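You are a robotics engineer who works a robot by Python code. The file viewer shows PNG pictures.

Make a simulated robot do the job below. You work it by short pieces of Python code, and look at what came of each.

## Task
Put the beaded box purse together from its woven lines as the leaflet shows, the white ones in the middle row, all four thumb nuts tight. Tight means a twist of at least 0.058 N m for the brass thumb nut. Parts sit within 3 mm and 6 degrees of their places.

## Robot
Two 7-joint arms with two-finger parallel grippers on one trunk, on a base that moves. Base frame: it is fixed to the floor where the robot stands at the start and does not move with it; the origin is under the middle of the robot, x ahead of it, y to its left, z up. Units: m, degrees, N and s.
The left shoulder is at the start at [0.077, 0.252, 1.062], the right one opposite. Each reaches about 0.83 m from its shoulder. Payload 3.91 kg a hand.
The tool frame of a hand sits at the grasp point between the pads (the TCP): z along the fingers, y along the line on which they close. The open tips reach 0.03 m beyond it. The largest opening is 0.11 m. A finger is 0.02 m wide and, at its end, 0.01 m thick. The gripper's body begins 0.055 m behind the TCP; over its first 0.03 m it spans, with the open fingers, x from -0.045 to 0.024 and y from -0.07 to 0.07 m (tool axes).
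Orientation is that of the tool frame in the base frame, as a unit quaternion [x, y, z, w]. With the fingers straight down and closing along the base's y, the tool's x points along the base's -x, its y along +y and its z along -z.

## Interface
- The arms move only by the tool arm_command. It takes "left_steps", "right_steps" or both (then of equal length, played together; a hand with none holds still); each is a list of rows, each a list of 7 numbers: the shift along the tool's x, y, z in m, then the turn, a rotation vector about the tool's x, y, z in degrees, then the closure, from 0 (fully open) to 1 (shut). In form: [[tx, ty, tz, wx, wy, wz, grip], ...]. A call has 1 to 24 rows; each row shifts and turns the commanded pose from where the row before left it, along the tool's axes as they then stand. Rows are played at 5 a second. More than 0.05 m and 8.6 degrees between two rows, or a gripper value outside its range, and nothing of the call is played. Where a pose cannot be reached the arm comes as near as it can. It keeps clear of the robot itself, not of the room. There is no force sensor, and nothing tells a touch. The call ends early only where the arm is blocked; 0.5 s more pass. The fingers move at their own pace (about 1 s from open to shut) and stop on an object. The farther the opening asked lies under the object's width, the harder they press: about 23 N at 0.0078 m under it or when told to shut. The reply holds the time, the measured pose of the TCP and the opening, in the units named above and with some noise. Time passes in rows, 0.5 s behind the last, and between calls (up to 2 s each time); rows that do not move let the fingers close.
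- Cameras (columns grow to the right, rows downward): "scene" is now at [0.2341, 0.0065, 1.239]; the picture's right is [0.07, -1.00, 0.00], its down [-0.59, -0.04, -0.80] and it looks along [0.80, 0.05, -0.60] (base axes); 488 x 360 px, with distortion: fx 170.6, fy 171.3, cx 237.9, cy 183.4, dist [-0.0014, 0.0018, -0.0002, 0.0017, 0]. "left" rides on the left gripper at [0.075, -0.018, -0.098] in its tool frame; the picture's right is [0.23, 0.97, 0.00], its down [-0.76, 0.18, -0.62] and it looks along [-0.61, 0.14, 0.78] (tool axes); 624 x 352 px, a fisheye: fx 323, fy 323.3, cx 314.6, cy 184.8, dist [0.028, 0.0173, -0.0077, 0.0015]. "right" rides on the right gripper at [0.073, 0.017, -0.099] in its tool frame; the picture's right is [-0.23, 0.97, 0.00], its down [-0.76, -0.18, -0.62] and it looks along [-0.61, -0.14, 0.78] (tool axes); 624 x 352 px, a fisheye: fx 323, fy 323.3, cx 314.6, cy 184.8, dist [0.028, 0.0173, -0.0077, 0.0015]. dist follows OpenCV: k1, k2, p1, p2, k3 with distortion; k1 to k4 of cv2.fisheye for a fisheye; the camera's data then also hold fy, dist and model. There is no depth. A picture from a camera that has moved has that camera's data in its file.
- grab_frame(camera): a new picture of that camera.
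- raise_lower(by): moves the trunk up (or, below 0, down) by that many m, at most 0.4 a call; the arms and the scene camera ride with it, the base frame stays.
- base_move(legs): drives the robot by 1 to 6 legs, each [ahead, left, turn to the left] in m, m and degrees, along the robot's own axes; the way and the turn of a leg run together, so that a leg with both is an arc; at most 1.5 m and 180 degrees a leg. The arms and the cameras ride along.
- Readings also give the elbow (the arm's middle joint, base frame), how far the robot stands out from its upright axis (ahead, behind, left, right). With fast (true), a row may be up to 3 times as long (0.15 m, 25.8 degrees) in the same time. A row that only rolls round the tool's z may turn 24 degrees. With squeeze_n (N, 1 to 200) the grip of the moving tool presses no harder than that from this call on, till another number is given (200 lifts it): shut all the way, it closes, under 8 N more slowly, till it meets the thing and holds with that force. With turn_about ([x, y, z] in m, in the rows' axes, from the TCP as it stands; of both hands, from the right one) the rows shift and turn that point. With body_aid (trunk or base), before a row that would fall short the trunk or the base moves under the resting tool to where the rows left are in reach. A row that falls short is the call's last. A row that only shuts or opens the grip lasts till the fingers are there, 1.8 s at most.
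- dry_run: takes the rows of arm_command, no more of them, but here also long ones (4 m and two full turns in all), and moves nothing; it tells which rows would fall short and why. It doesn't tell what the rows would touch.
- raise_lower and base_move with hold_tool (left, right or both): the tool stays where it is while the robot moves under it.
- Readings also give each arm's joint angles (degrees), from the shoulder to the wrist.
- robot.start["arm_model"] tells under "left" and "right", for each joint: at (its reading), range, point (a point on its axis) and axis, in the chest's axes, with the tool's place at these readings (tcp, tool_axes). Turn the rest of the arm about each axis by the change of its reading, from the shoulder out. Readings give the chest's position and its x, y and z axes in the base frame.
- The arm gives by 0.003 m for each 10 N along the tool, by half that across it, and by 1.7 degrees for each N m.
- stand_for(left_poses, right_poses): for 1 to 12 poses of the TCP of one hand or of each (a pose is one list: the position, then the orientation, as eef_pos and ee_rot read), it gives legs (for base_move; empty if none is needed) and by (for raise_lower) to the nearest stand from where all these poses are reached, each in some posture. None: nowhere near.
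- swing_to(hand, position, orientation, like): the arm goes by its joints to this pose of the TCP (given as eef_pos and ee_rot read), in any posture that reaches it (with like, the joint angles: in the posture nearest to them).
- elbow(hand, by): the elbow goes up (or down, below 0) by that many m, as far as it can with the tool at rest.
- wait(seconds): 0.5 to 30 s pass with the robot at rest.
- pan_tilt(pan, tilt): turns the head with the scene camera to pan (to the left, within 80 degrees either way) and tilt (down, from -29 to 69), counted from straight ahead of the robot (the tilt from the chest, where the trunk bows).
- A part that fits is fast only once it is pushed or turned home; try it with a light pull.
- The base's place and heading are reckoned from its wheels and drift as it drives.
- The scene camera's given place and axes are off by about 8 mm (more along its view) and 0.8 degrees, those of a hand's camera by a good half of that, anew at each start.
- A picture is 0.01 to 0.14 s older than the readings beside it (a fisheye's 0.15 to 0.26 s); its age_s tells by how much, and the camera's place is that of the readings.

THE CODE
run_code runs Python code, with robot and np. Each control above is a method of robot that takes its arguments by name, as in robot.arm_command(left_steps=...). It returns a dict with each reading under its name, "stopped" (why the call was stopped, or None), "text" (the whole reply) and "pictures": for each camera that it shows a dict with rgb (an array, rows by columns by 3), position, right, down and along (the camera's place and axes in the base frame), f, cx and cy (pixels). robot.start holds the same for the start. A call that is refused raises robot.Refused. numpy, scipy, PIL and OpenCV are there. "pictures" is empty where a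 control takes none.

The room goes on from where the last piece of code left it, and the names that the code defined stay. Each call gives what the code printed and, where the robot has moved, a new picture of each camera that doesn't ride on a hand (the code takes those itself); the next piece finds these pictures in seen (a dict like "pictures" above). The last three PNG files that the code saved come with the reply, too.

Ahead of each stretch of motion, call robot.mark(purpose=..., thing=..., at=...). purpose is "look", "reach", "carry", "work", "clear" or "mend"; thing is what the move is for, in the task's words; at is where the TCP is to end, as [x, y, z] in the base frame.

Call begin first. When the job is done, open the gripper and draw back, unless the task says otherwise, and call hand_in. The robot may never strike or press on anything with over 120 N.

Request:
begin()

```text
The code runs in /workdir/runs/start0.
time: 0.0
left_eef_pos: [0.362, 0.0554, 1.1305]
left_ee_rot: [-0.001, 1.0, -0.002, 0.0]
left_width: 0.1101
left_joint angles: [144.5, 19.8, -66.7, 106.6, 121.0, -111.1, 97.4]
left_elbow: [0.3712, 0.3389, 1.1951]
right_eef_pos: [0.4178, -0.3367, 1.0535]
right_ee_rot: [0.0, 1.0, 0.0, 0.0]
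right_width: 0.1099
right_joint angles: [14.9, 126.2, 32.4, 115.0, 125.5, -84.7, 39.1]
right_elbow: [0.1645, -0.5111, 1.2553]
trunk travel left (down, up): [-0.325, 0.189]
robot x, y, heading: [-0.0018, -0.002, 0.2]
stands out: [0.47, 0.311, 0.406, 0.592]
chest position: [0.0614, -0.0005, 1.0733]
chest axes: [[0.8457, 0.0, -0.5337], [0.0, 1.0, 0.0], [0.5337, 0.0, 0.8457]]
head pan, tilt: [3.9, 36.5]
at 0 s; pictures: scene
```

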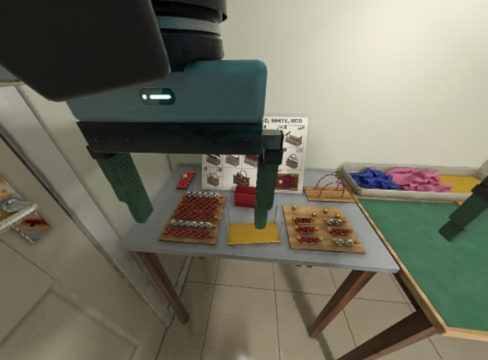

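```python
from PIL import Image
import cv2, json
print(robot.start.keys())
def save(p,name,s=2):
    im=Image.fromarray(p['rgb']); im=im.resize((int(im.width*s),int(im.height*s)),Image.LANCZOS); im.save(name)
for c in ['scene','left','right']:
    r=robot.grab_frame(camera=c)
    p=r['pictures'][c]
    print({k:v for k,v in p.items() if k!='rgb'})
    save(p,c+'.png',2.5 if c=='scene' else 2)
print(r['text'])
print(robot.start['arm_model'])
```

```text
dict_keys(['stopped', 'text', 'time', 'left_eef_pos', 'left_ee_rot', 'left_width', 'left_joint angles', 'left_elbow', 'right_eef_pos', 'right_ee_rot', 'right_width', 'right_joint angles', 'right_elbow', 'trunk travel left (down, up)', 'robot x, y, heading', 'stands out', 'chest position', 'chest axes', 'head pan, tilt', 'pictures', 'arm_model'])
{'position': array([0.2341, 0.0065, 1.239 ]), 'right': array([ 0.0677, -0.9977,  0.    ]), 'down': array([-0.5941, -0.0403, -0.8034]), 'along': array([ 0.8015,  0.0543, -0.5955]), 'f': 170.6, 'cx': 237.9, 'cy': 183.4, 'fy': 171.3, 'dist': array([-0.0014,  0.0018, -0.0002,  0.0017,  0.    ]), 'model': 'radial', 'age_s': 0.047}
{'position': array([0.2872, 0.0383, 1.2296]), 'right': array([-0.2283,  0.9736, -0.0017]), 'down': array([0.7622, 0.1799, 0.6219]), 'along': array([ 0.6057,  0.1407, -0.7831]), 'f': 323.0, 'cx': 314.6, 'cy': 184.8, 'fy': 323.3, 'dist': array([ 0.028 ,  0.0173, -0.0077,  0.0015]), 'model': 'fisheye', 'age_s': 0.222}
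{'position': array([ 0.3434, -0.3183,  1.1533]), 'right': array([2.266e-01, 9.740e-01, 3.000e-04]), 'down': array([ 0.7609, -0.1772,  0.6242]), 'along': array([ 0.608 , -0.1412, -0.7813]), 'f': 323.0, 'cx': 314.6, 'cy': 184.8, 'fy': 323.3, 'dist': array([ 0.028 ,  0.0173, -0.0077,  0.0015]), 'model': 'fisheye', 'age_s': 0.188}
taken
{'left': {'at': [144.52, 19.78, -66.68, 106.64, 121.03, -111.12, 97.4], 'range': [[-66.0, 170.0], [-23.0, 147.0], [-147.0, 147.0], [2.0, 144.0], [-164.0, 164.0], [-115.0, 115.0], [-172.0, 172.0]], 'point': [[0.02, 0.182, 0.0], [0.02, 0.252, 0.0], [0.0745, 0.2858, 0.0765], [0.1975, 0.3387, 0.2695], [0.1832, 0.2501, 0.3196], [0.1221, 0.0569, 0.3704], [0.1515, 0.0568, 0.3239]], 'axis': [[0.0, -1.0, 0.0], [-0.8143, 0.0, 0.5804], [-0.5462, -0.3384, -0.7663], [0.8256, -0.3725, -0.4239], [0.2925, 0.9248, -0.2432], [-0.8391, 0.1262, -0.5291], [-0.5332, 0.0015, 0.846]], 'slides': [False, False, False, False, False, False, False], 'tcp': [0.2234, 0.0566, 0.2097], 'tool_axes': [[-0.846, -0.0026, -0.5332], [-0.0014, 1.0, -0.0026], [0.5332, -0.0015, -0.846]]}, 'right': {'at': [14.87, 126.19, 32.44, 115.0, 125.5, -84.69, 39.11], 'range': [[-66.0, 170.0], [-23.0, 147.0], [-147.0, 147.0], [2.0, 144.0], [-164.0, 164.0], [-115.0, 115.0], [-172.0, 172.0]], 'point': [[0.02, -0.182, 0.0], [0.02, -0.252, 0.0], [0.0049, -0.3326, 0.057], [-0.0093, -0.5111, 0.209], [0.0646, -0.4673, 0.2654], [0.2114, -0.3361, 0.3353], [0.2408, -0.3361, 0.2888]], 'axis': [[0.0, -1.0, 0.0], [-0.9665, 0.0, -0.2566], [-0.1515, -0.8071, 0.5707], [-0.6932, 0.4983, 0.5207], [0.7026, 0.6281, 0.3344], [0.5331, -0.7759, 0.3371], [0.5342, -0.0002, -0.8453]], 'slides': [False, False, False, False, False, False, False], 'tcp': [0.3129, -0.3361, 0.1746], 'tool_axes': [[-0.8453, -0.0001, -0.5342],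 [0.0001, 1.0, -0.0002], [0.5342, -0.0002, -0.8453]]}}
at 0 s; pictures: scene.png, left.png, right.png
```

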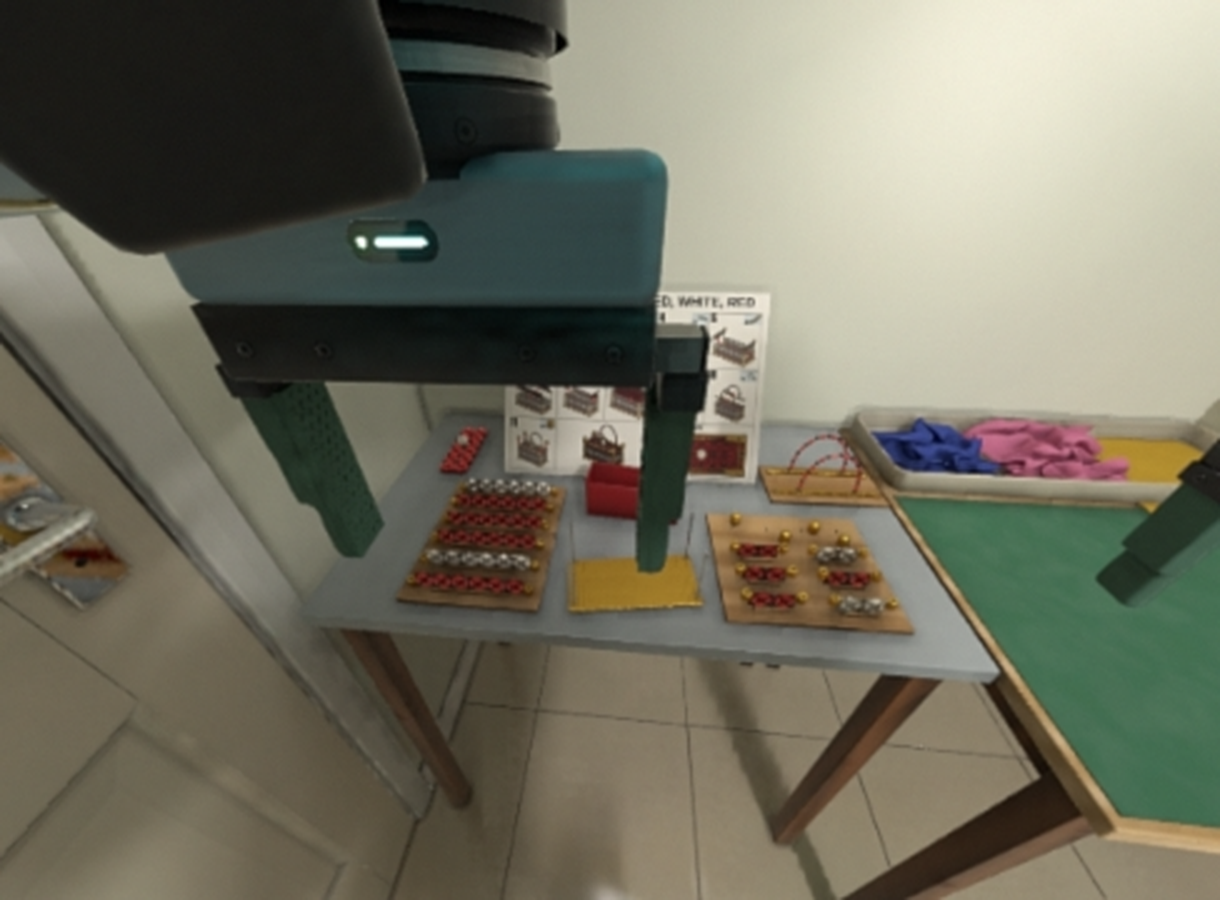

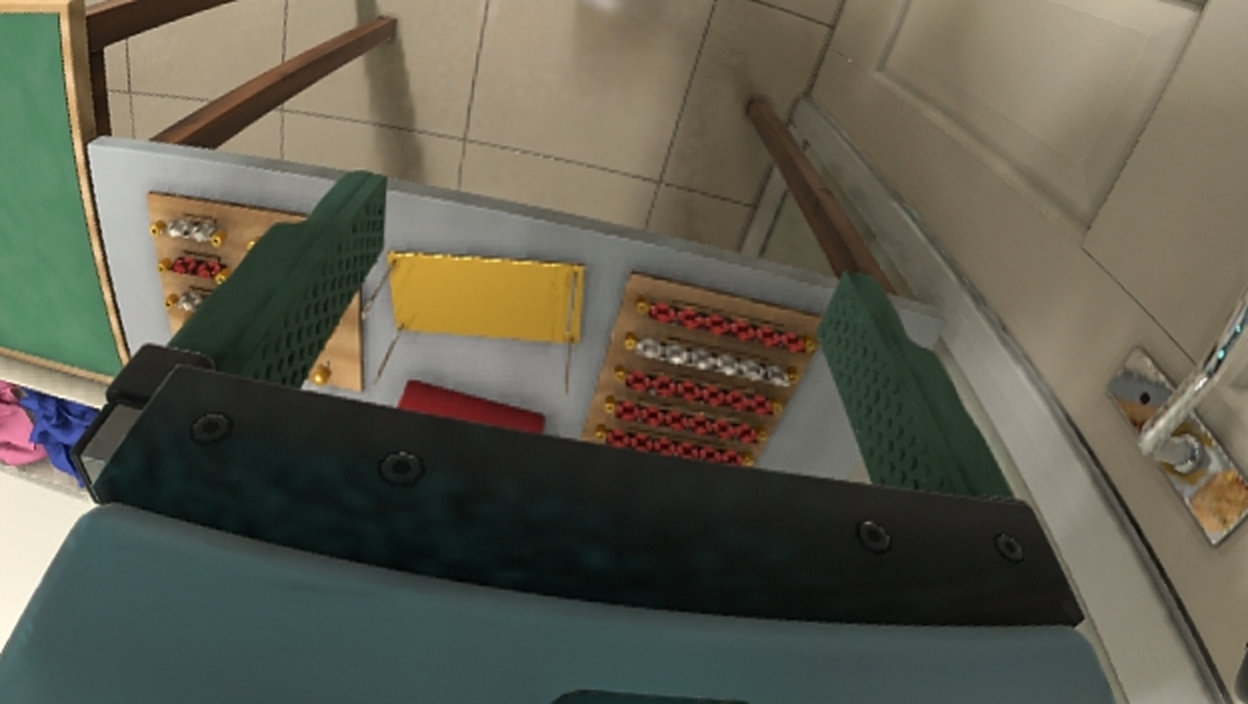

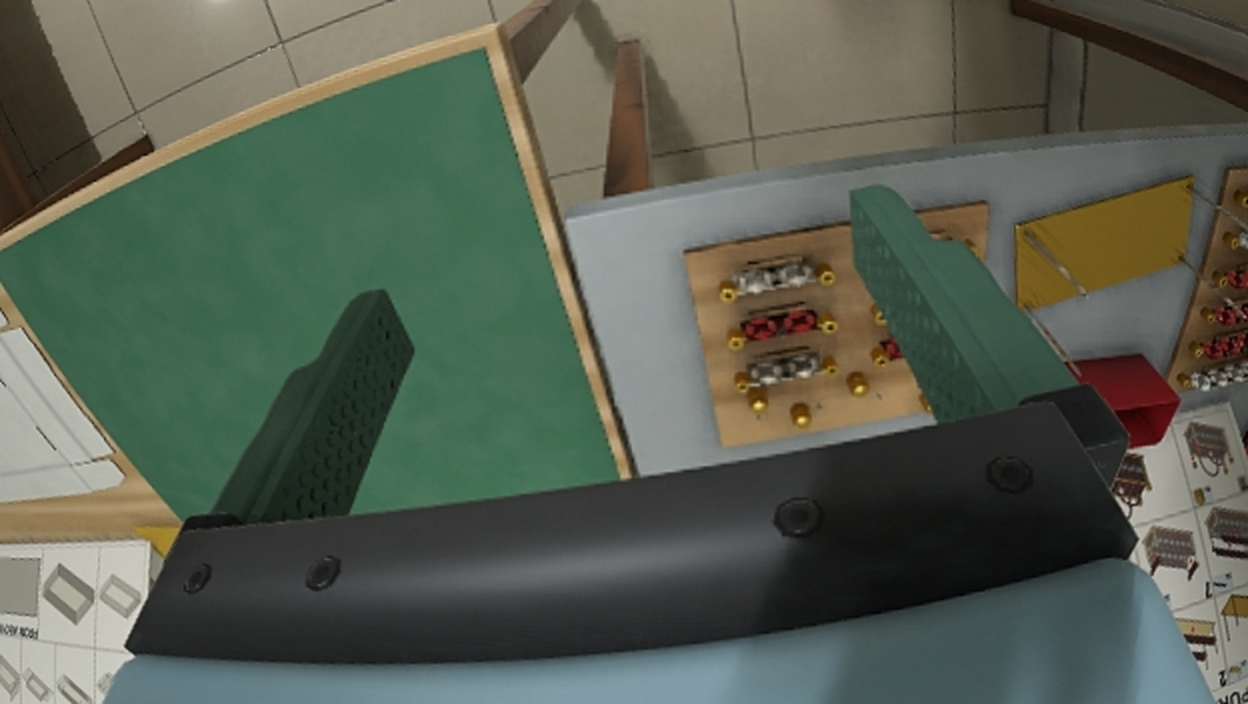

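```python
from scipy.spatial.transform import Rotation as Rot
from scipy.optimize import least_squares
from PIL import ImageDraw
def grab(c): return robot.grab_frame(camera=c)['pictures'][c]
def KK(p): return np.array([[p['f'],0,p['cx']],[0,p.get('fy',p['f']),p['cy']],[0,0,1.]])
def RR(p):
    M=np.array([p['right'],p['down'],p['along']]).T
    u,s,vt=np.linalg.svd(M); return u@vt
def ray(p,uv):
    uv=np.array(uv,float).reshape(-1,1,2)
    if p['model']=='fisheye': n=cv2.fisheye.undistortPoints(uv,KK(p),np.array(p['dist'],float))
    else: n=cv2.undistortPoints(uv,KK(p),np.array(p['dist'],float))
    n=n.reshape(-1,2); d=np.c_[n,np.ones(len(n))]@RR(p).T
    return d/np.linalg.norm(d,axis=1,keepdims=True)
def proj(p,X):
    X=np.array(X,float).reshape(-1,3); c=(X-p['position'])@RR(p)
    if p['model']=='fisheye':
        r=np.hypot(c[:,0],c[:,1]); th=np.arctan2(r,c[:,2]); k=p['dist']
        td=th*(1+k[0]*th**2+k[1]*th**4+k[2]*th**6+k[3]*th**8)
        s=td/np.maximum(r,1e-12)
        return np.c_[p['f']*c[:,0]*s+p['cx'],p['fy']*c[:,1]*s+p['cy']]
    x=c[:,0]/c[:,2]; y=c[:,1]/c[:,2]; k1,k2,p1,p2,k3=p['dist']; r2=x*x+y*y
    g=1+k1*r2+k2*r2**2+k3*r2**3
    return np.c_[p['f']*(x*g+2*p1*x*y+p2*(r2+2*x*x))+p['cx'],p['fy']*(y*g+p1*(r2+2*y*y)+2*p2*x*y)+p['cy']]
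def onz(p,uv,z):
    d=ray(p,uv); t=(z-p['position'][2])/d[:,2]; return p['position']+d*t[:,None]
def tri(obs):
    A=np.zeros((3,3)); b=np.zeros(3)
    for p,uv in obs:
        d=ray(p,uv)[0]; M=np.eye(3)-np.outer(d,d); A+=M; b+=M@p['position']
    X=np.linalg.solve(A,b)
    return X,[np.round(proj(p,X)[0]-np.array(uv),1) for p,uv in obs]
def crop(p,box,name,s=5,grid=10):
    x0,y0,x1,y1=box
    im=Image.fromarray(p['rgb']).crop(box).resize(((x1-x0)*s,(y1-y0)*s),Image.BICUBIC)
    if grid:
        d=ImageDraw.Draw(im)
        for x in range((x0//grid+1)*grid,x1,grid):
            X=(x-x0+.5)*s; d.line([X,0,X,6],fill=(0,255,255))
            if x%(2*grid)==0: d.text((X-8,7),str(x),fill=(0,255,255))
        for y in range((y0//grid+1)*grid,y1,grid):
            Y=(y-y0+.5)*s; d.line([0,Y,6,Y],fill=(0,255,255))
            if y%(2*grid)==0: d.text((8,Y-5),str(y),fill=(0,255,255))
    im.save(name); return im
np.set_printoptions(precision=4,suppress=True,linewidth=160)
S0,L0,R0=grab('scene'),grab('left'),grab('right')
# base plate corners
print(tri([(S0,(569/2.5-.3,611/2.5-.3)),(L0,(585/2,264/2)),(R0,(1194/2,177/2))]))
print(tri([(S0,(702/2.5-.3,604/2.5-.3)),(L0,(389/2,252/2)),(R0,(1016/2,226/2))]))
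print(tri([(S0,(913/2.5-.3,631/2.5-.3)),(L0,(148/2,193/2)),(R0,(685/2,252/2))]))
print(tri([(S0,(999/2.5-.3,672/2.5-.3)),(L0,(89/2,146/2)),(R0,(568/2,220/2))]))
crop(S0,(150,105,380,270),'a.png',6)
```

```text
(array([0.5371, 0.0597, 0.7896]), [array([-0.2, -1. ]), array([-0.7,  1.9]), array([-0.9, -4. ])])
(array([ 0.5586, -0.0993,  0.7884]), [array([-0.9, -1. ]), array([-1.6,  1.2]), array([-1. , -3.7])])
(array([ 0.535 , -0.3286,  0.7931]), [array([-2.7, -0.9]), array([-2.9,  0.6]), array([-1.3, -2.9])])
(array([ 0.4979, -0.3954,  0.7884]), [array([-4.5, -2. ]), array([-3.5, -0.1]), array([-2. , -3.6])])
at 0 s; pictures: a.png
```

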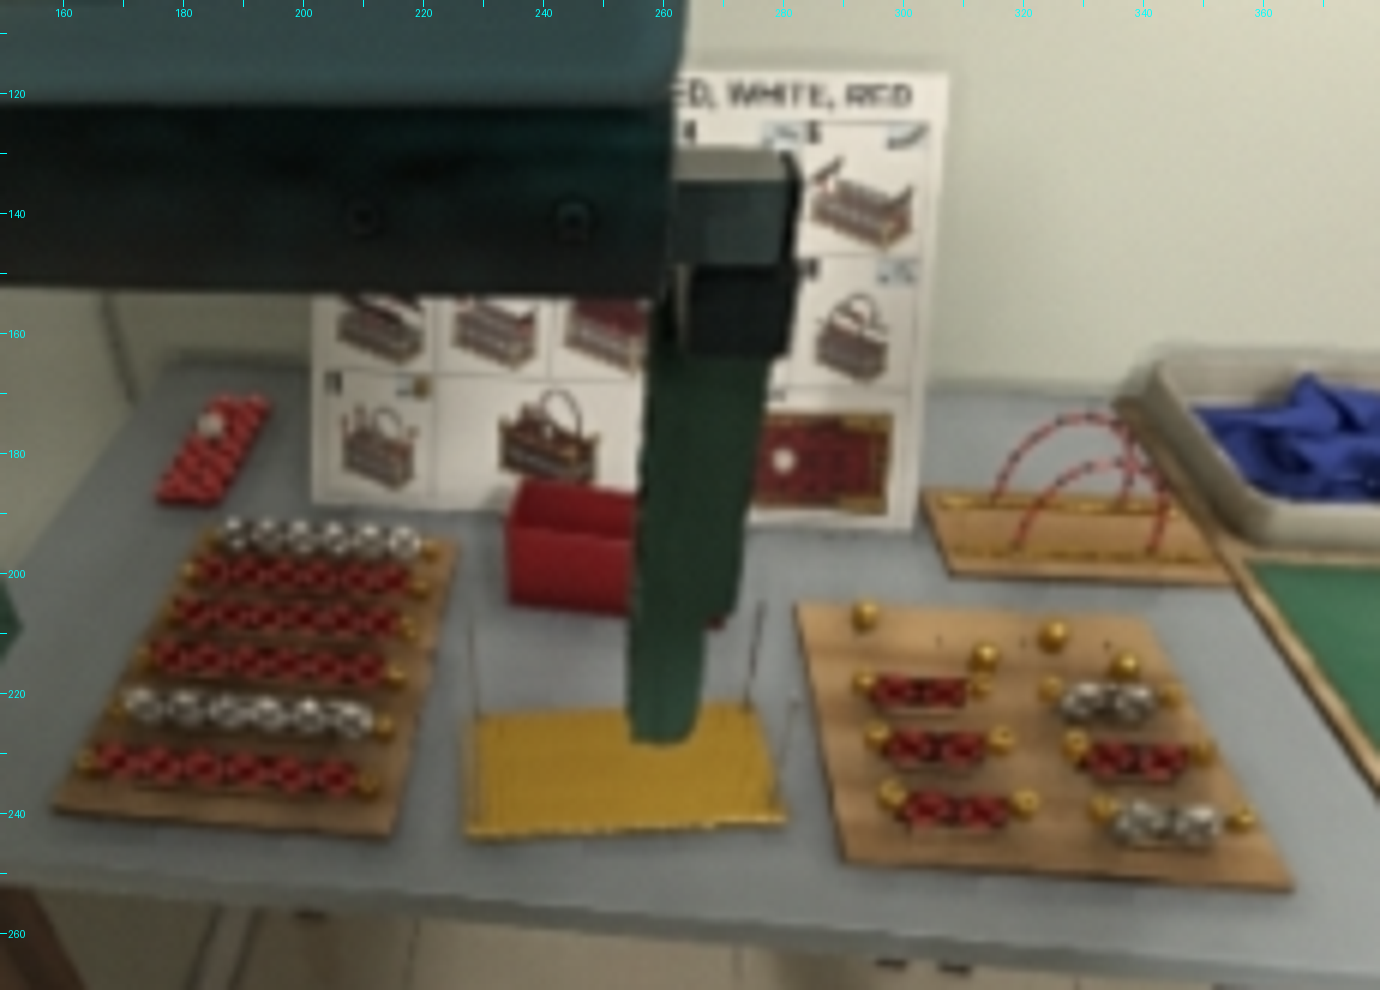

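```python
def c6(x,y): return (150+x/6-.5,105+y/6-.5)
for n,q in dict(leafBL=(311,503),leafBR=(920,530),lidn=(190,503),lidf=(245,398),boxBL=(510,603),boxBR=(725,628),hb1=(950,577),hb2=(1235,585),hb3=(922,490),LB1=(52,810),LB2=(390,836),LB3=(458,540),RB1=(795,603),RB2=(843,862),RB3=(1294,890),RB4=(1148,618),p1=(466,838),p2=(786,822),p3=(756,702),p4=(476,712)).items():
    print(n,onz(S0,c6(*q),0.785))
d=ray(S0,c6(948,72))[0]
for x in [0.85,0.88,0.9,0.92,0.95]:
    print(S0['position']+d*(x-S0['position'][0])/d[0])
crop(R0,(500,150,624,352),'a.png',6)
```

```text
leafBL [[0.7991 0.2026 0.785 ]]
leafBR [[ 0.798  -0.2255  0.785 ]]
lidn [[0.7932 0.2895 0.785 ]]
lidf [[0.9333 0.2908 0.785 ]]
boxBL [[0.7066 0.0516 0.785 ]]
boxBR [[ 0.6937 -0.083   0.785 ]]
hb1 [[ 0.7505 -0.2337  0.785 ]]
hb2 [[ 0.7552 -0.4156  0.785 ]]
hb3 [[ 0.8443 -0.2377  0.785 ]]
LB1 [[0.5378 0.2754 0.785 ]]
LB2 [[0.5349 0.0981 0.785 ]]
LB3 [[0.7657 0.0923 0.785 ]]
RB1 [[ 0.719  -0.1292  0.785 ]]
RB2 [[ 0.5359 -0.1273  0.785 ]]
RB3 [[ 0.5357 -0.3404  0.785 ]]
RB4 [[ 0.7204 -0.347   0.785 ]]
p1 [[0.5364 0.0596 0.785 ]]
p2 [[ 0.5569 -0.1023  0.785 ]]
p3 [[ 0.6355 -0.0957  0.785 ]]
p4 [[0.6172 0.0635 0.785 ]]
[ 0.85   -0.1885  1.0752]
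[ 0.88   -0.198   1.0672]
[ 0.9    -0.2044  1.0619]
[ 0.92   -0.2107  1.0565]
[ 0.95   -0.2202  1.0486]
at 0 s; pictures: a.png
```

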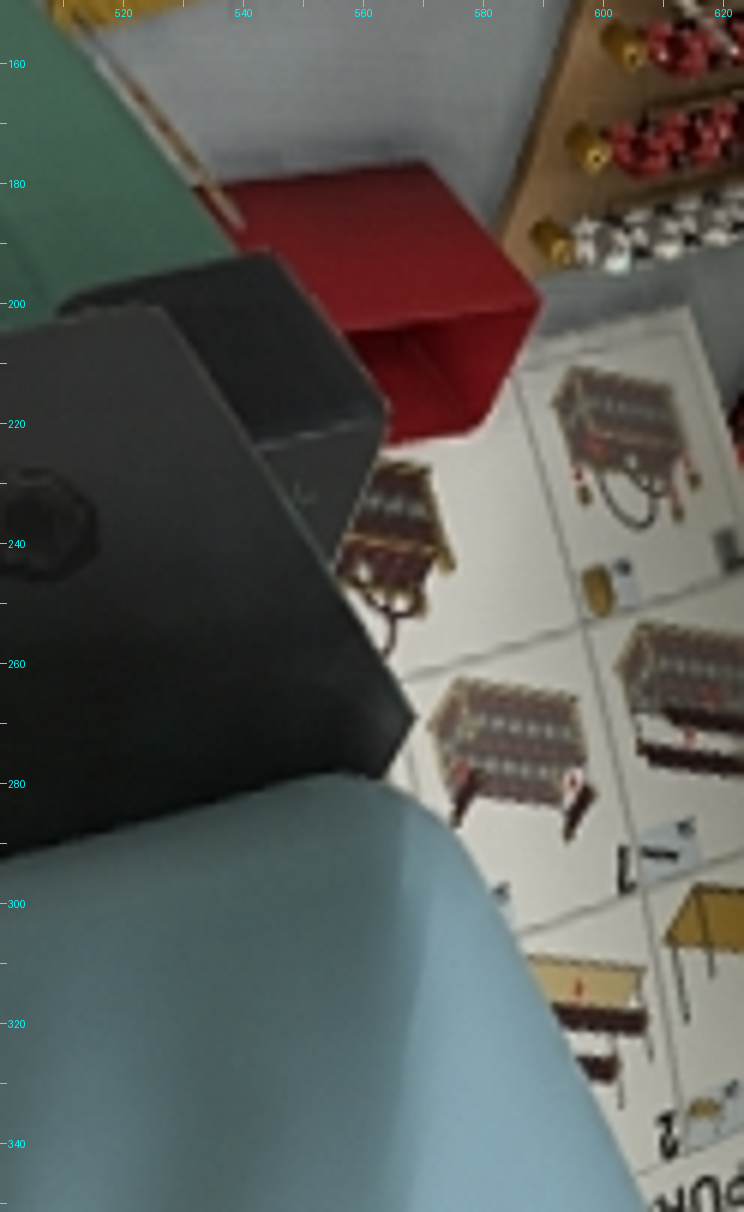

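```python
from scipy.spatial.transform import Slerp
r=robot.grab_frame(camera='left'); print(r.keys())
st=robot.start
CMD={h:dict(p=np.array(st[h+'_eef_pos'],float),R=Rot.from_quat(st[h+'_ee_rot']),g=0.0) for h in ['left','right']}
CMD['left']['R']=Rot.from_quat([0,1,0,0]); CMD['right']['R']=Rot.from_quat([0,1,0,0])
LAST=st
DOWN=Rot.from_quat([0,1,0,0])
def ori(yaw=0,tilt=0,roll=0):
    # tilt>0: fingers lean forward (after yaw)
    return Rot.from_euler('z',yaw,degrees=True)*Rot.from_euler('y',-tilt,degrees=True)*Rot.from_euler('x',roll,degrees=True)*DOWN
CAMN={}
for h,p in [('left',L0),('right',R0)]:
    Rt=Rot.from_quat(st[h+'_ee_rot']).as_matrix()
    CAMN[h]=(Rt.T@(p['position']-np.array(st[h+'_eef_pos'])),Rt.T@RR(p))
    print(CAMN[h])
def fakecam(h,pos,R):
    p=dict(L0 if h=='left' else R0); M=R.as_matrix()
    p['position']=np.array(pos)+M@CAMN[h][0]; C=M@CAMN[h][1]
    p['right'],p['down'],p['along']=C.T; return p
def leaf(u,v): # u 0..1 left to right, v 0..1 bottom to top
    return np.array([0.80+0.125*v,0.2-0.425*u,0.785+0.27*v])
def showleaf(h,pos,R,name):
    p=fakecam(h,pos,R); im=Image.fromarray(p['rgb']).resize((1248,704)); d=ImageDraw.Draw(im)
    for u in np.linspace(0,1,6): d.line([tuple(q) for q in 2*proj(p,[leaf(u,v) for v in np.linspace(0,1,20)])],fill='cyan',width=2)
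    for v in [0,.3,.6,.9,1]: d.line([tuple(q) for q in 2*proj(p,[leaf(u,v) for u in np.linspace(0,1,20)])],fill='cyan',width=2)
    im.save(name); print(p['position'])
showleaf('left',[0.67,0.09,1.03],ori(-6,44),'a.png')
showleaf('right',[0.67,-0.13,1.03],ori(6,44),'b.png')
```

```text
dict_keys(['stopped', 'text', 'taken', 'pictures'])
(array([ 0.0748, -0.0173, -0.099 ]), array([[ 0.2264, -0.7625, -0.606 ],
       [ 0.974 ,  0.1758,  0.1426],
       [-0.0022, -0.6226,  0.7826]]))
(array([ 0.0744,  0.0184, -0.0998]), array([[-0.2266, -0.7609, -0.608 ],
       [ 0.974 , -0.1772, -0.1412],
       [-0.0003, -0.6242,  0.7813]]))
[0.5462 0.0856 1.0493]
[ 0.5459 -0.1245  1.0501]
at 0 s; pictures: a.png, b.png
```

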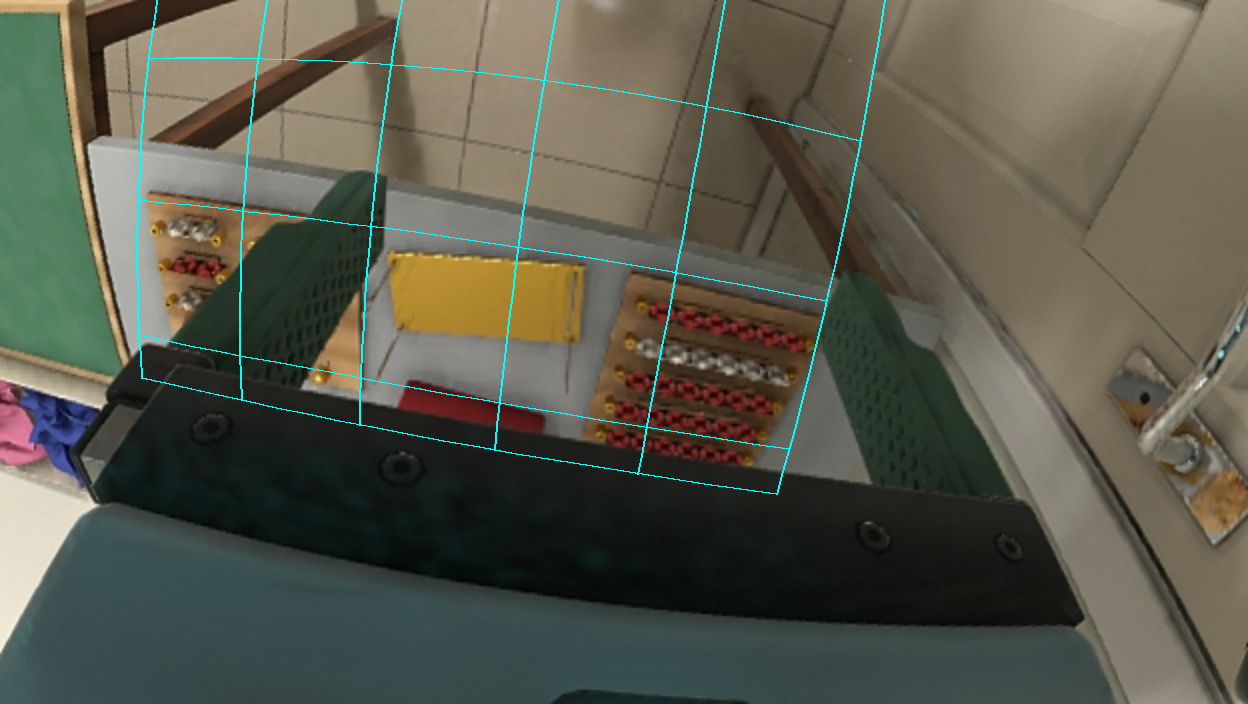

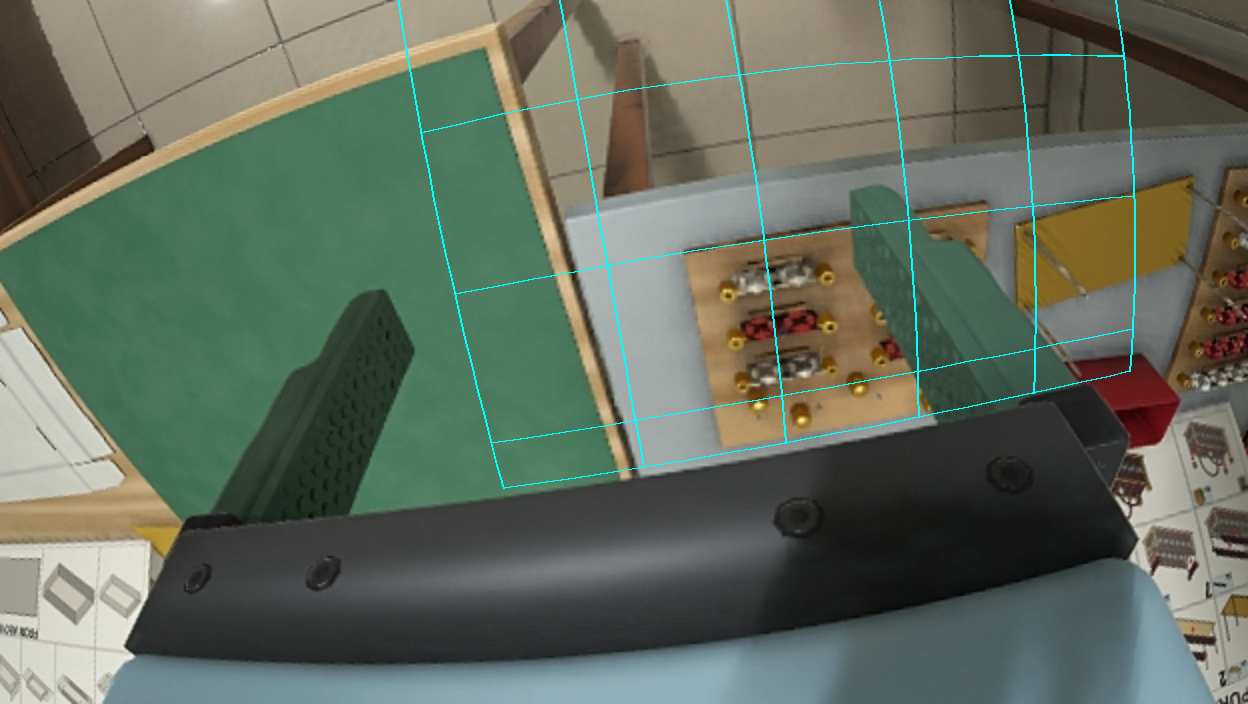

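```python
def path(h,wps,v=0.035,w=7.0,nmin=2,smooth=0.35,ease=True,start=None):
    """wps: list of (pos,R,grip) (None keeps). returns list of (p,R,g) samples"""
    c=start or CMD[h]
    P=[np.array(c['p'])];Q=[c['R']];G=[c['g']]
    for p,R,g in wps:
        P.append(P[-1] if p is None else np.array(p,float));Q.append(Q[-1] if R is None else R);G.append(G[-1] if g is None else g)
    P=np.array(P)
    T=[0]
    for i in range(1,len(P)):
        T.append(T[-1]+max(np.linalg.norm(P[i]-P[i-1])/v,np.degrees((Q[i-1].inv()*Q[i]).magnitude())/w,1e-3))
    T=np.array(T); sl=Slerp(T,Rot.concatenate(Q))
    def pos(t): return np.array([np.interp(t,T,P[:,k]) for k in range(3)])
    def spos(t):
        hw=min(smooth*2,t,T[-1]-t)
        if hw<=0: return pos(t)
        return np.mean([pos(t+a) for a in np.linspace(-hw,hw,9)],axis=0)
    L=T[-1]
    ra=1.5 if ease else 0
    n=max(nmin,int(np.ceil(L+ra)))
    ts=np.arange(1,n+1,dtype=float)
    if ease:
        a=min(ra,n/2); vv=L/(n-a)
        s=np.where(ts<a,vv*ts**2/(2*a),np.where(ts>n-a,L-vv*(n-ts)**2/(2*a),vv*(ts-a/2)))
    else: s=ts/n*L
    s=np.clip(s,0,L)
    return [(spos(t),sl(t),float(np.interp(t,T,G))) for t in s]
def torows(h,S,start=None):
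    c=start or CMD[h]; p,R=c['p'],c['R']; rows=[]
    for p2,R2,g in S:
        rows.append([*map(float,R.inv().apply(p2-p)),*map(float,(R.inv()*R2).as_rotvec(degrees=True)),float(np.clip(g,0,1))]); p,R=p2,R2
    return rows
def rep(r,hs=('left','right')):
    for h in hs:
        e=np.array(r[h+'_eef_pos'])-CMD[h]['p']; a=(Rot.from_quat(r[h+'_ee_rot'])*CMD[h]['R'].inv()).as_rotvec(degrees=True)
        print(h,'pos',np.array(r[h+'_eef_pos']),'err mm',np.round(e*1000,1),'deg',np.round(a,2),'w',r[h+'_width'],'q',r[h+'_joint angles'])
    print('t',r['time'],'stopped',r['stopped'],'chest',r['chest position'])
def play(left=None,right=None,quiet=False,**kw):
    global LAST
    D={h:list(S) for h,S in (('left',left),('right',right)) if S}
    n=max(len(S) for S in D.values())
    for h in D: D[h]+= [D[h][-1]]*(n-len(D[h]))
    nc=int(np.ceil(n/24)); m=int(np.ceil(n/nc))
    for i in range(0,n,m):
        args={h+'_steps':torows(h,D[h][i:i+m]) for h in D}
        r=robot.arm_command(**args,**kw); LAST=r
        for h in D:
            p,R,g=D[h][i:i+m][-1]; CMD[h]=dict(p=np.array(p),R=R,g=g)
        if r['stopped']:
            print('STOPPED',r['text']); break
    if not quiet or r['stopped']: rep(r,list(D))
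    return r
def dry(h,wps,start=None):
    c=start or CMD[h]; S=[]; p,R,g=c['p'],c['R'],c['g']
    for a,b,cg in wps:
        p=p if a is None else np.array(a,float); R=R if b is None else b; g=g if cg is None else cg; S.append((p,R,g))
    r=robot.dry_run(**{h+'_steps':torows(h,S,start)}); print(r['text']); return r
def gw(w): return 1-w/0.11
dry('left',[([0.68,0.08,1.03],ori(-6,45),0),([0.66,0.06,0.98],ori(-6,30),0),([0.57,0.0,0.95],ori(0,0),0),([0.57,0.19,0.81],ori(90,0),0)])
dry('left',[([0.68,0.08,1.03],ori(-6,45),0),([0.66,0.06,0.98],ori(-6,30),0),([0.57,0.0,0.95],ori(0,0),0),([0.57,0.19,0.81],ori(-90,0),0),([0.57,0.0,0.81],ori(-83,0),0),([0.75,0.19,0.81],ori(-90,0),0)])
```

```text
every row is in reach
left hand would fall short: row 6 (row 6: the arm is stretched; short by 0.059 m and 1.0 degrees; the last pose is in reach with the trunk moved by -0.2 m; with body_aid the robot looks for a place from which the rows are in reach)
at 0 s; pictures: scene
```

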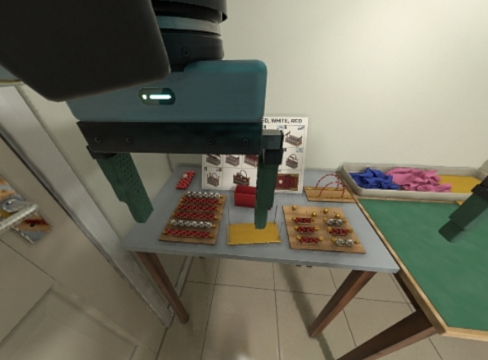

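```python
def P7(p,R): return [*map(float,p),*map(float,R.as_quat())]
print('green corner',onz(S0,(1105/2.5,835/2.5),0.79),onz(R0,(500/2,25/2),0.79), tri([(S0,(1108/2.5,825/2.5)),(R0,(500/2,25/2))]))
print('green leg?',onz(S0,(850/2.5,899/2.5),0.2))
print('table legs',onz(S0,(462/2.5,805/2.5),0),onz(S0,(783/2.5,842/2.5),0))
print('wall left',onz(S0,(420/2.5,820/2.5),0),onz(S0,(385/2.5,899/2.5),0),onz(L0,(835/2,20/2),0))
r=robot.stand_for(left_poses=[P7([0.86,0.29,0.81],ori(0)),P7([0.75,0.19,0.81],ori(-90)),P7([0.56,0.19,0.81],ori(-90)),P7([0.58,-0.02,0.95],ori(-83))],right_poses=[P7([0.83,-0.33,0.86],ori(90)),P7([0.55,-0.29,0.81],ori(90)),P7([0.58,0.06,0.92],ori(7))])
print(r['text'])
r=robot.stand_for(left_poses=[P7([0.86,0.29,0.81],ori(0))]);print(r['text'])
r=robot.stand_for(left_poses=[P7([0.75,0.19,0.9],ori(-90)),P7([0.75,0.19,0.8],ori(-90))]);print(r['text'])
r=robot.stand_for(right_poses=[P7([0.83,-0.33,0.86],ori(90))]);print(r['text'])
```

```text
green corner [[ 0.3601 -0.3955  0.79  ]] [[ 0.3774 -0.3981  0.79  ]] (array([ 0.3715, -0.3989,  0.7934]), [array([-3.3, -3.6]), array([-2.9, -4.4])])
green leg? [[ 0.4042 -0.4179  0.2   ]]
table legs [[0.5312 0.3384 0.    ]] [[ 0.5169 -0.3893  0.    ]]
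wall left [[0.4977 0.4256 0.    ]] [[0.3702 0.4473 0.    ]] [[0.3449 0.4419 0.    ]]
legs: [[0.3, 0.0, 0.0]]
by: 0.1
legs: [[0.3, 0.0, 0.0]]
by: 0.0
legs: [[0.225, 0.0, 0.0]]
by: 0.0
legs: [[0.3, 0.0, 0.0]]
by: 0.0
at 0 s; pictures: scene
```

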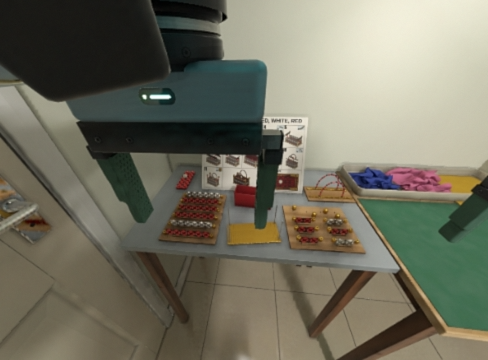

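```python
print('door handle',tri([(S0,(88/2.5,517/2.5)),(L0,(1152/2,440/2))]))
print('keyhole',tri([(S0,(80/2.5,561/2.5)),(L0,(1144/2,398/2))]))
robot.mark(purpose='look',thing='table and the room for the base',at=[0.362,0.055,1.13])
r=robot.pan_tilt(pan=0,tilt=60); LAST=r
print(r['text'])
S1=grab('scene'); save(S1,'a.png',2.5); print({k:v for k,v in S1.items() if k!='rgb'})
```

```text
door handle (array([0.4277, 0.3799, 1.0245]), [array([1.3, 0.4]), array([1.3, 0.6])])
keyhole (array([0.4409, 0.4508, 0.9557]), [array([2.6, 0.3]), array([2.4, 0.7])])
time: 1.1
left_eef_pos: [0.362, 0.0554, 1.1305]
left_ee_rot: [-0.002, 1.0, -0.002, 0.0]
left_width: 0.1101
left_joint angles: [144.5, 19.8, -66.7, 106.6, 121.0, -111.1, 97.4]
left_elbow: [0.3712, 0.3389, 1.1951]
right_eef_pos: [0.4178, -0.3367, 1.0535]
right_ee_rot: [0.0, 1.0, 0.0, 0.0]
right_width: 0.1099
right_joint angles: [14.9, 126.2, 32.4, 115.0, 125.5, -84.7, 39.1]
right_elbow: [0.1645, -0.5111, 1.2553]
trunk travel left (down, up): [-0.325, 0.189]
robot x, y, heading: [-0.0018, -0.002, 0.2]
stands out: [0.47, 0.311, 0.406, 0.592]
chest position: [0.0614, -0.0005, 1.0733]
chest axes: [[0.8457, 0.0, -0.5337], [0.0, 1.0, 0.0], [0.5337, 0.0, 0.8457]]
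head pan, tilt: [2.4, 44.8]
cut short: leg 1
{'position': array([0.2275, 0.0037, 1.2256]), 'right': array([ 0.042 , -0.9991,  0.    ]), 'down': array([-0.7046, -0.0296, -0.709 ]), 'along': array([ 0.7084,  0.0298, -0.7052]), 'f': 170.6, 'cx': 237.9, 'cy': 183.4, 'fy': 171.3, 'dist': array([-0.0014,  0.0018, -0.0002,  0.0017,  0.    ]), 'model': 'radial', 'age_s': 0.051}
at 1 s; pictures: scene, a.png
```

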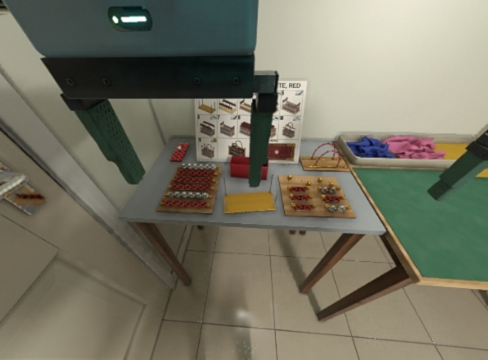

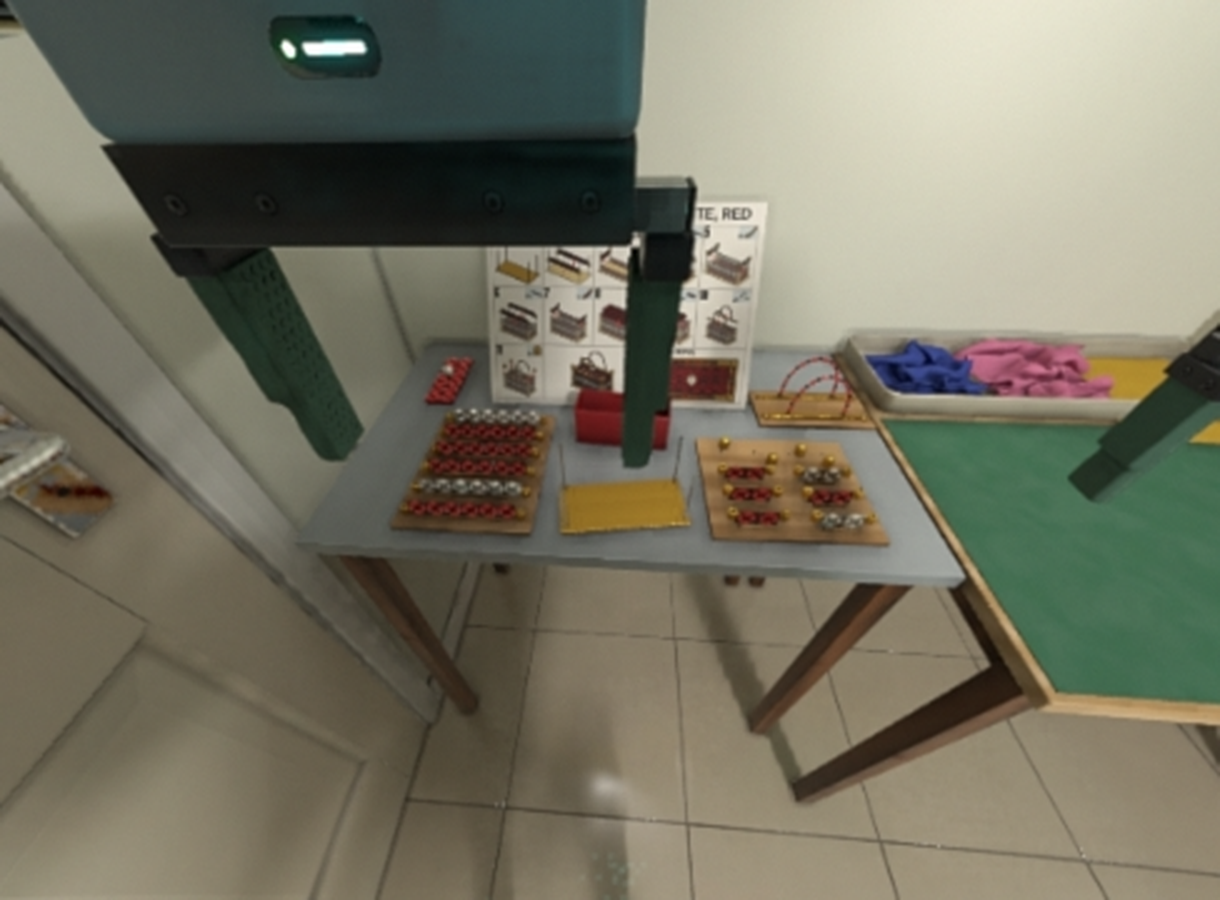

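```python
AM=robot.start['arm_model']
def fk(h,q,chest=None):
    m=AM[h]; R=np.eye(3); t=np.zeros(3); pts=[]
    for i in range(7):
        a=np.array(m['axis'][i]); a/=np.linalg.norm(a); p=np.array(m['point'][i])
        pts.append(R@p+t)
        Ri=Rot.from_rotvec(a*np.radians(q[i]-m['at'][i])).as_matrix()
        t=t+R@(p-Ri@p); R=R@Ri
    tcp=R@np.array(m['tcp'])+t; Rt=R@np.array(m['tool_axes']).T
    cp,ca=chest if chest is not None else (np.array(LAST['chest position']),np.array(LAST['chest axes']).T)
    return cp+ca@tcp, ca@Rt, [cp+ca@p for p in pts]
print(fk('left',st['left_joint angles']))
def ik(h,p,R,q0,chest=None,elbow_y=None,wq=1e-4):
    rg=np.array(AM[h]['range']); q0=np.clip(np.array(q0,float),rg[:,0]+2.1,rg[:,1]-2.1)
    def f(q):
        t,M,pts=fk(h,q,chest)
        e=[*(t-p)*10,*(Rot.from_matrix(M)*R.inv()).as_rotvec(),*((q-q0)*wq)]
        if elbow_y is not None: e.append(max(0,pts[3][1]-elbow_y)*3)
        return e
    s=least_squares(f,q0,bounds=(rg[:,0]+2,rg[:,1]-2))
    t,M,pts=fk(h,s.x,chest)
    return s.x,np.linalg.norm(t-p),np.degrees((Rot.from_matrix(M)*R.inv()).magnitude()),pts[3]
ch=(np.array(st['chest position'])+[0.2,-0.06,0],np.array(st['chest axes']).T)
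def chain(h,q,poses,chest=None,elbow_y=None,n=6):
    p0,M,_=fk(h,q,chest); R0_=Rot.from_matrix(M)
    for p,R in poses:
        sl=Slerp([0,1],Rot.concatenate([R0_,R])); p=np.array(p)
        for s in np.linspace(0,1,n+1)[1:]:
            q,e,a,el=ik(h,p0+(p-p0)*s,sl(s),q,chest,elbow_y)
        print(p,np.round(q),round(e*1000,1),round(a,1),'elbow',np.round(el,3)); p0=p;R0_=R
    return q
for yaw in (90,-90):
    print(yaw)
    chain('left',st['left_joint angles'],[([0.68,0.08,1.03],ori(-6,45)),([0.6,0.1,0.95],ori(0,0)),([0.56,0.19,0.81],ori(yaw)),([0.55,-0.02,0.93],ori(yaw+7)),([0.55,-0.02,0.81],ori(yaw+7)),([0.75,0.19,0.81],ori(yaw)),([0.86,0.29,0.81],ori(yaw)),([0.86,0.29,0.81],ori(0))],ch,0.30)
    chain('right',st['right_joint angles'],[([0.56,-0.29,0.81],ori(yaw)),([0.59,-0.09,0.93],ori(7)),([0.58,0.06,0.93],ori(7)),([0.83,-0.33,0.88],ori(yaw))],ch)
r=dry('left',[([0.68,0.08,1.03],ori(-6,45),0)]); print({k:v for k,v in r.items() if k!='pictures'})
```

```text
(array([0.3626, 0.0561, 1.1313]), array([[-1.    , -0.0038, -0.0009],
       [-0.0038,  1.    , -0.0021],
       [ 0.0009, -0.002 , -1.    ]]), [array([0.0783, 0.1815, 1.0626]), array([0.0783, 0.2515, 1.0626]), array([0.1652, 0.2853, 1.0982]), array([0.3723, 0.3383, 1.1957]), array([0.3871, 0.2497, 1.2457]), array([0.3627, 0.0565, 1.3213]), array([0.3628, 0.0564, 1.2663])])
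90
[0.68 0.08 1.03] [ 103.   33.  -48.  135.   51. -113.   67.] 4.0 2.4 elbow [0.561 0.352 0.988]
[0.6  0.1  0.95] [ 113.   37.  -65.  125.   96. -113.   87.] 5.8 2.7 elbow [0.558 0.371 1.03 ]
[0.56 0.19 0.81] [  47.   44.  -18.  140.   60. -113.  145.] 7.5 10.6 elbow [0.37  0.416 0.833]
[ 0.55 -0.02  0.93] [  98.   19.  -56.  124.   87. -113.  170.] 16.9 27.3 elbow [0.58  0.277 0.946]
[ 0.55 -0.02  0.81] [  73.   19.  -56.  128.   57. -113.  170.] 9.3 16.0 elbow [0.503 0.279 0.831]
[0.75 0.19 0.81] [  80.   32.  -37.   96.   54. -113.  129.] 4.6 2.1 elbow [0.51  0.352 0.883]
[0.86 0.29 0.81] [  91.   21.  -21.   56.   31. -109.   95.] 0.0 0.0 elbow [0.561 0.3   0.922]
[0.86 0.29 0.81] [  91.   21.  -21.   56.   31. -109.    5.] 0.0 0.0 elbow [0.561 0.3   0.922]
[ 0.56 -0.29  0.81] [-23. 137.  35. 137.  87. -53.  -7.] 0.0 0.0 elbow [ 0.501 -0.528  1.188]
[ 0.59 -0.09  0.93] [-49. 145.  90. 127.  97. -71.  85.] 18.6 19.2 elbow [ 0.565 -0.479  1.106]
[0.58 0.06 0.93] [-61. 145.  90. 129.  80. -38.  91.] 79.4 52.5 elbow [ 0.568 -0.479  1.046]
[ 0.83 -0.33  0.88] [-56. 144.  88.  72.  92. -90. -54.] 0.0 0.0 elbow [ 0.564 -0.486  1.071]
-90
[0.68 0.08 1.03] [ 103.   33.  -48.  135.   51. -113.   67.] 4.0 2.4 elbow [0.561 0.352 0.988]
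[0.6  0.1  0.95] [ 113.   37.  -65.  125.   96. -113.   87.] 5.8 2.7 elbow [0.558 0.371 1.03 ]
[0.56 0.19 0.81] [  47.   44.  -19.  140.   60. -113.  -35.] 7.5 10.6 elbow [0.37  0.417 0.833]
[ 0.55 -0.02  0.93] [ 109.   17.  -67.  125.   90. -113.   23.] 0.0 0.0 elbow [0.599 0.26  1.   ]
[ 0.55 -0.02  0.81] [  98.   21.  -79.  125.   72. -104.   17.] 0.0 0.0 elbow [0.574 0.281 0.935]
[0.75 0.19 0.81] [  80.   32.  -37.   96.   54. -113.  -51.] 4.6 2.1 elbow [0.51  0.352 0.883]
[0.86 0.29 0.81] [  91.   21.  -21.   56.   31. -109.  -85.] 0.0 0.0 elbow [0.561 0.3   0.922]
[0.86 0.29 0.81] [  89.   13.   -4.   56.   12. -113.   -4.] 0.0 0.0 elbow [0.566 0.264 0.909]
[ 0.56 -0.29  0.81] [-16. 145.  26. 137.  92. -42. 170.] 0.7 1.5 elbow [ 0.506 -0.493  1.228]
[ 0.59 -0.09  0.93] [-49. 145.  90. 127.  97. -71.  85.] 18.6 19.2 elbow [ 0.565 -0.479  1.106]
[0.58 0.06 0.93] [-61. 145.  90. 129.  80. -38.  91.] 79.4 52.5 elbow [ 0.568 -0.479  1.046]
[ 0.83 -0.33  0.88] [-56. 144.  87.  72.  92. -89. 126.] 0.0 0.0 elbow [ 0.564 -0.486  1.072]
every row is in reach
{'stopped': None, 'text': 'every row is in reach', 'every row is in reach': ''}
at 1 s; pictures: scene
```

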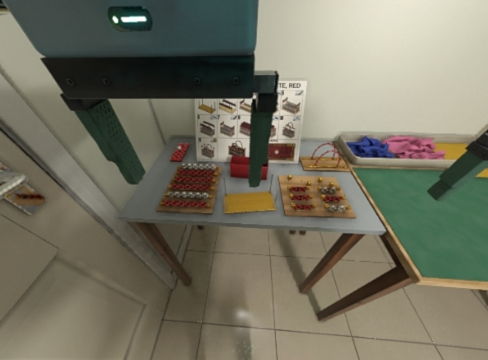

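```python
def zero(h):
    m=AM[h]; R=np.eye(3); t=np.zeros(3); pts=[];ax=[]
    for i in range(7):
        a=np.array(m['axis'][i]); a/=np.linalg.norm(a); p=np.array(m['point'][i])
        pts.append(R@p+t); ax.append(R@a)
        Ri=Rot.from_rotvec(a*np.radians(0-m['at'][i])).as_matrix()
        t=t+R@(p-Ri@p); R=R@Ri
    return np.array(pts),np.array(ax),R@np.array(m['tcp'])+t,R@np.array(m['tool_axes']).T
for h in ['left','right']:
    for z in zero(h): print(np.round(z,3))
```

```text
[[ 0.02   0.182  0.   ]
 [ 0.02   0.252  0.   ]
 [ 0.02   0.252 -0.1  ]
 [ 0.05   0.252 -0.333]
 [ 0.02   0.252 -0.431]
 [ 0.02   0.252 -0.64 ]
 [ 0.02   0.252 -0.695]]
[[ 0. -1.  0.]
 [ 1.  0.  0.]
 [ 0.  0.  1.]
 [-0. -1. -0.]
 [ 0. -0.  1.]
 [-0. -1. -0.]
 [ 0. -0.  1.]]
[ 0.02   0.252 -0.83 ]
[[-1.  0. -0.]
 [ 0.  1.  0.]
 [ 0.  0. -1.]]
[[ 0.02  -0.182  0.   ]
 [ 0.02  -0.252  0.   ]
 [ 0.02  -0.252 -0.1  ]
 [ 0.05  -0.252 -0.333]
 [ 0.02  -0.252 -0.431]
 [ 0.02  -0.252 -0.64 ]
 [ 0.02  -0.252 -0.695]]
[[ 0. -1.  0.]
 [-1.  0.  0.]
 [-0.  0. -1.]
 [ 0. -1. -0.]
 [-0. -0. -1.]
 [ 0. -1.  0.]
 [-0. -0. -1.]]
[ 0.02  -0.252 -0.83 ]
[[-1. -0. -0.]
 [-0.  1. -0.]
 [ 0. -0. -1.]]
at 1 s; pictures: none, as the robot has not moved
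```

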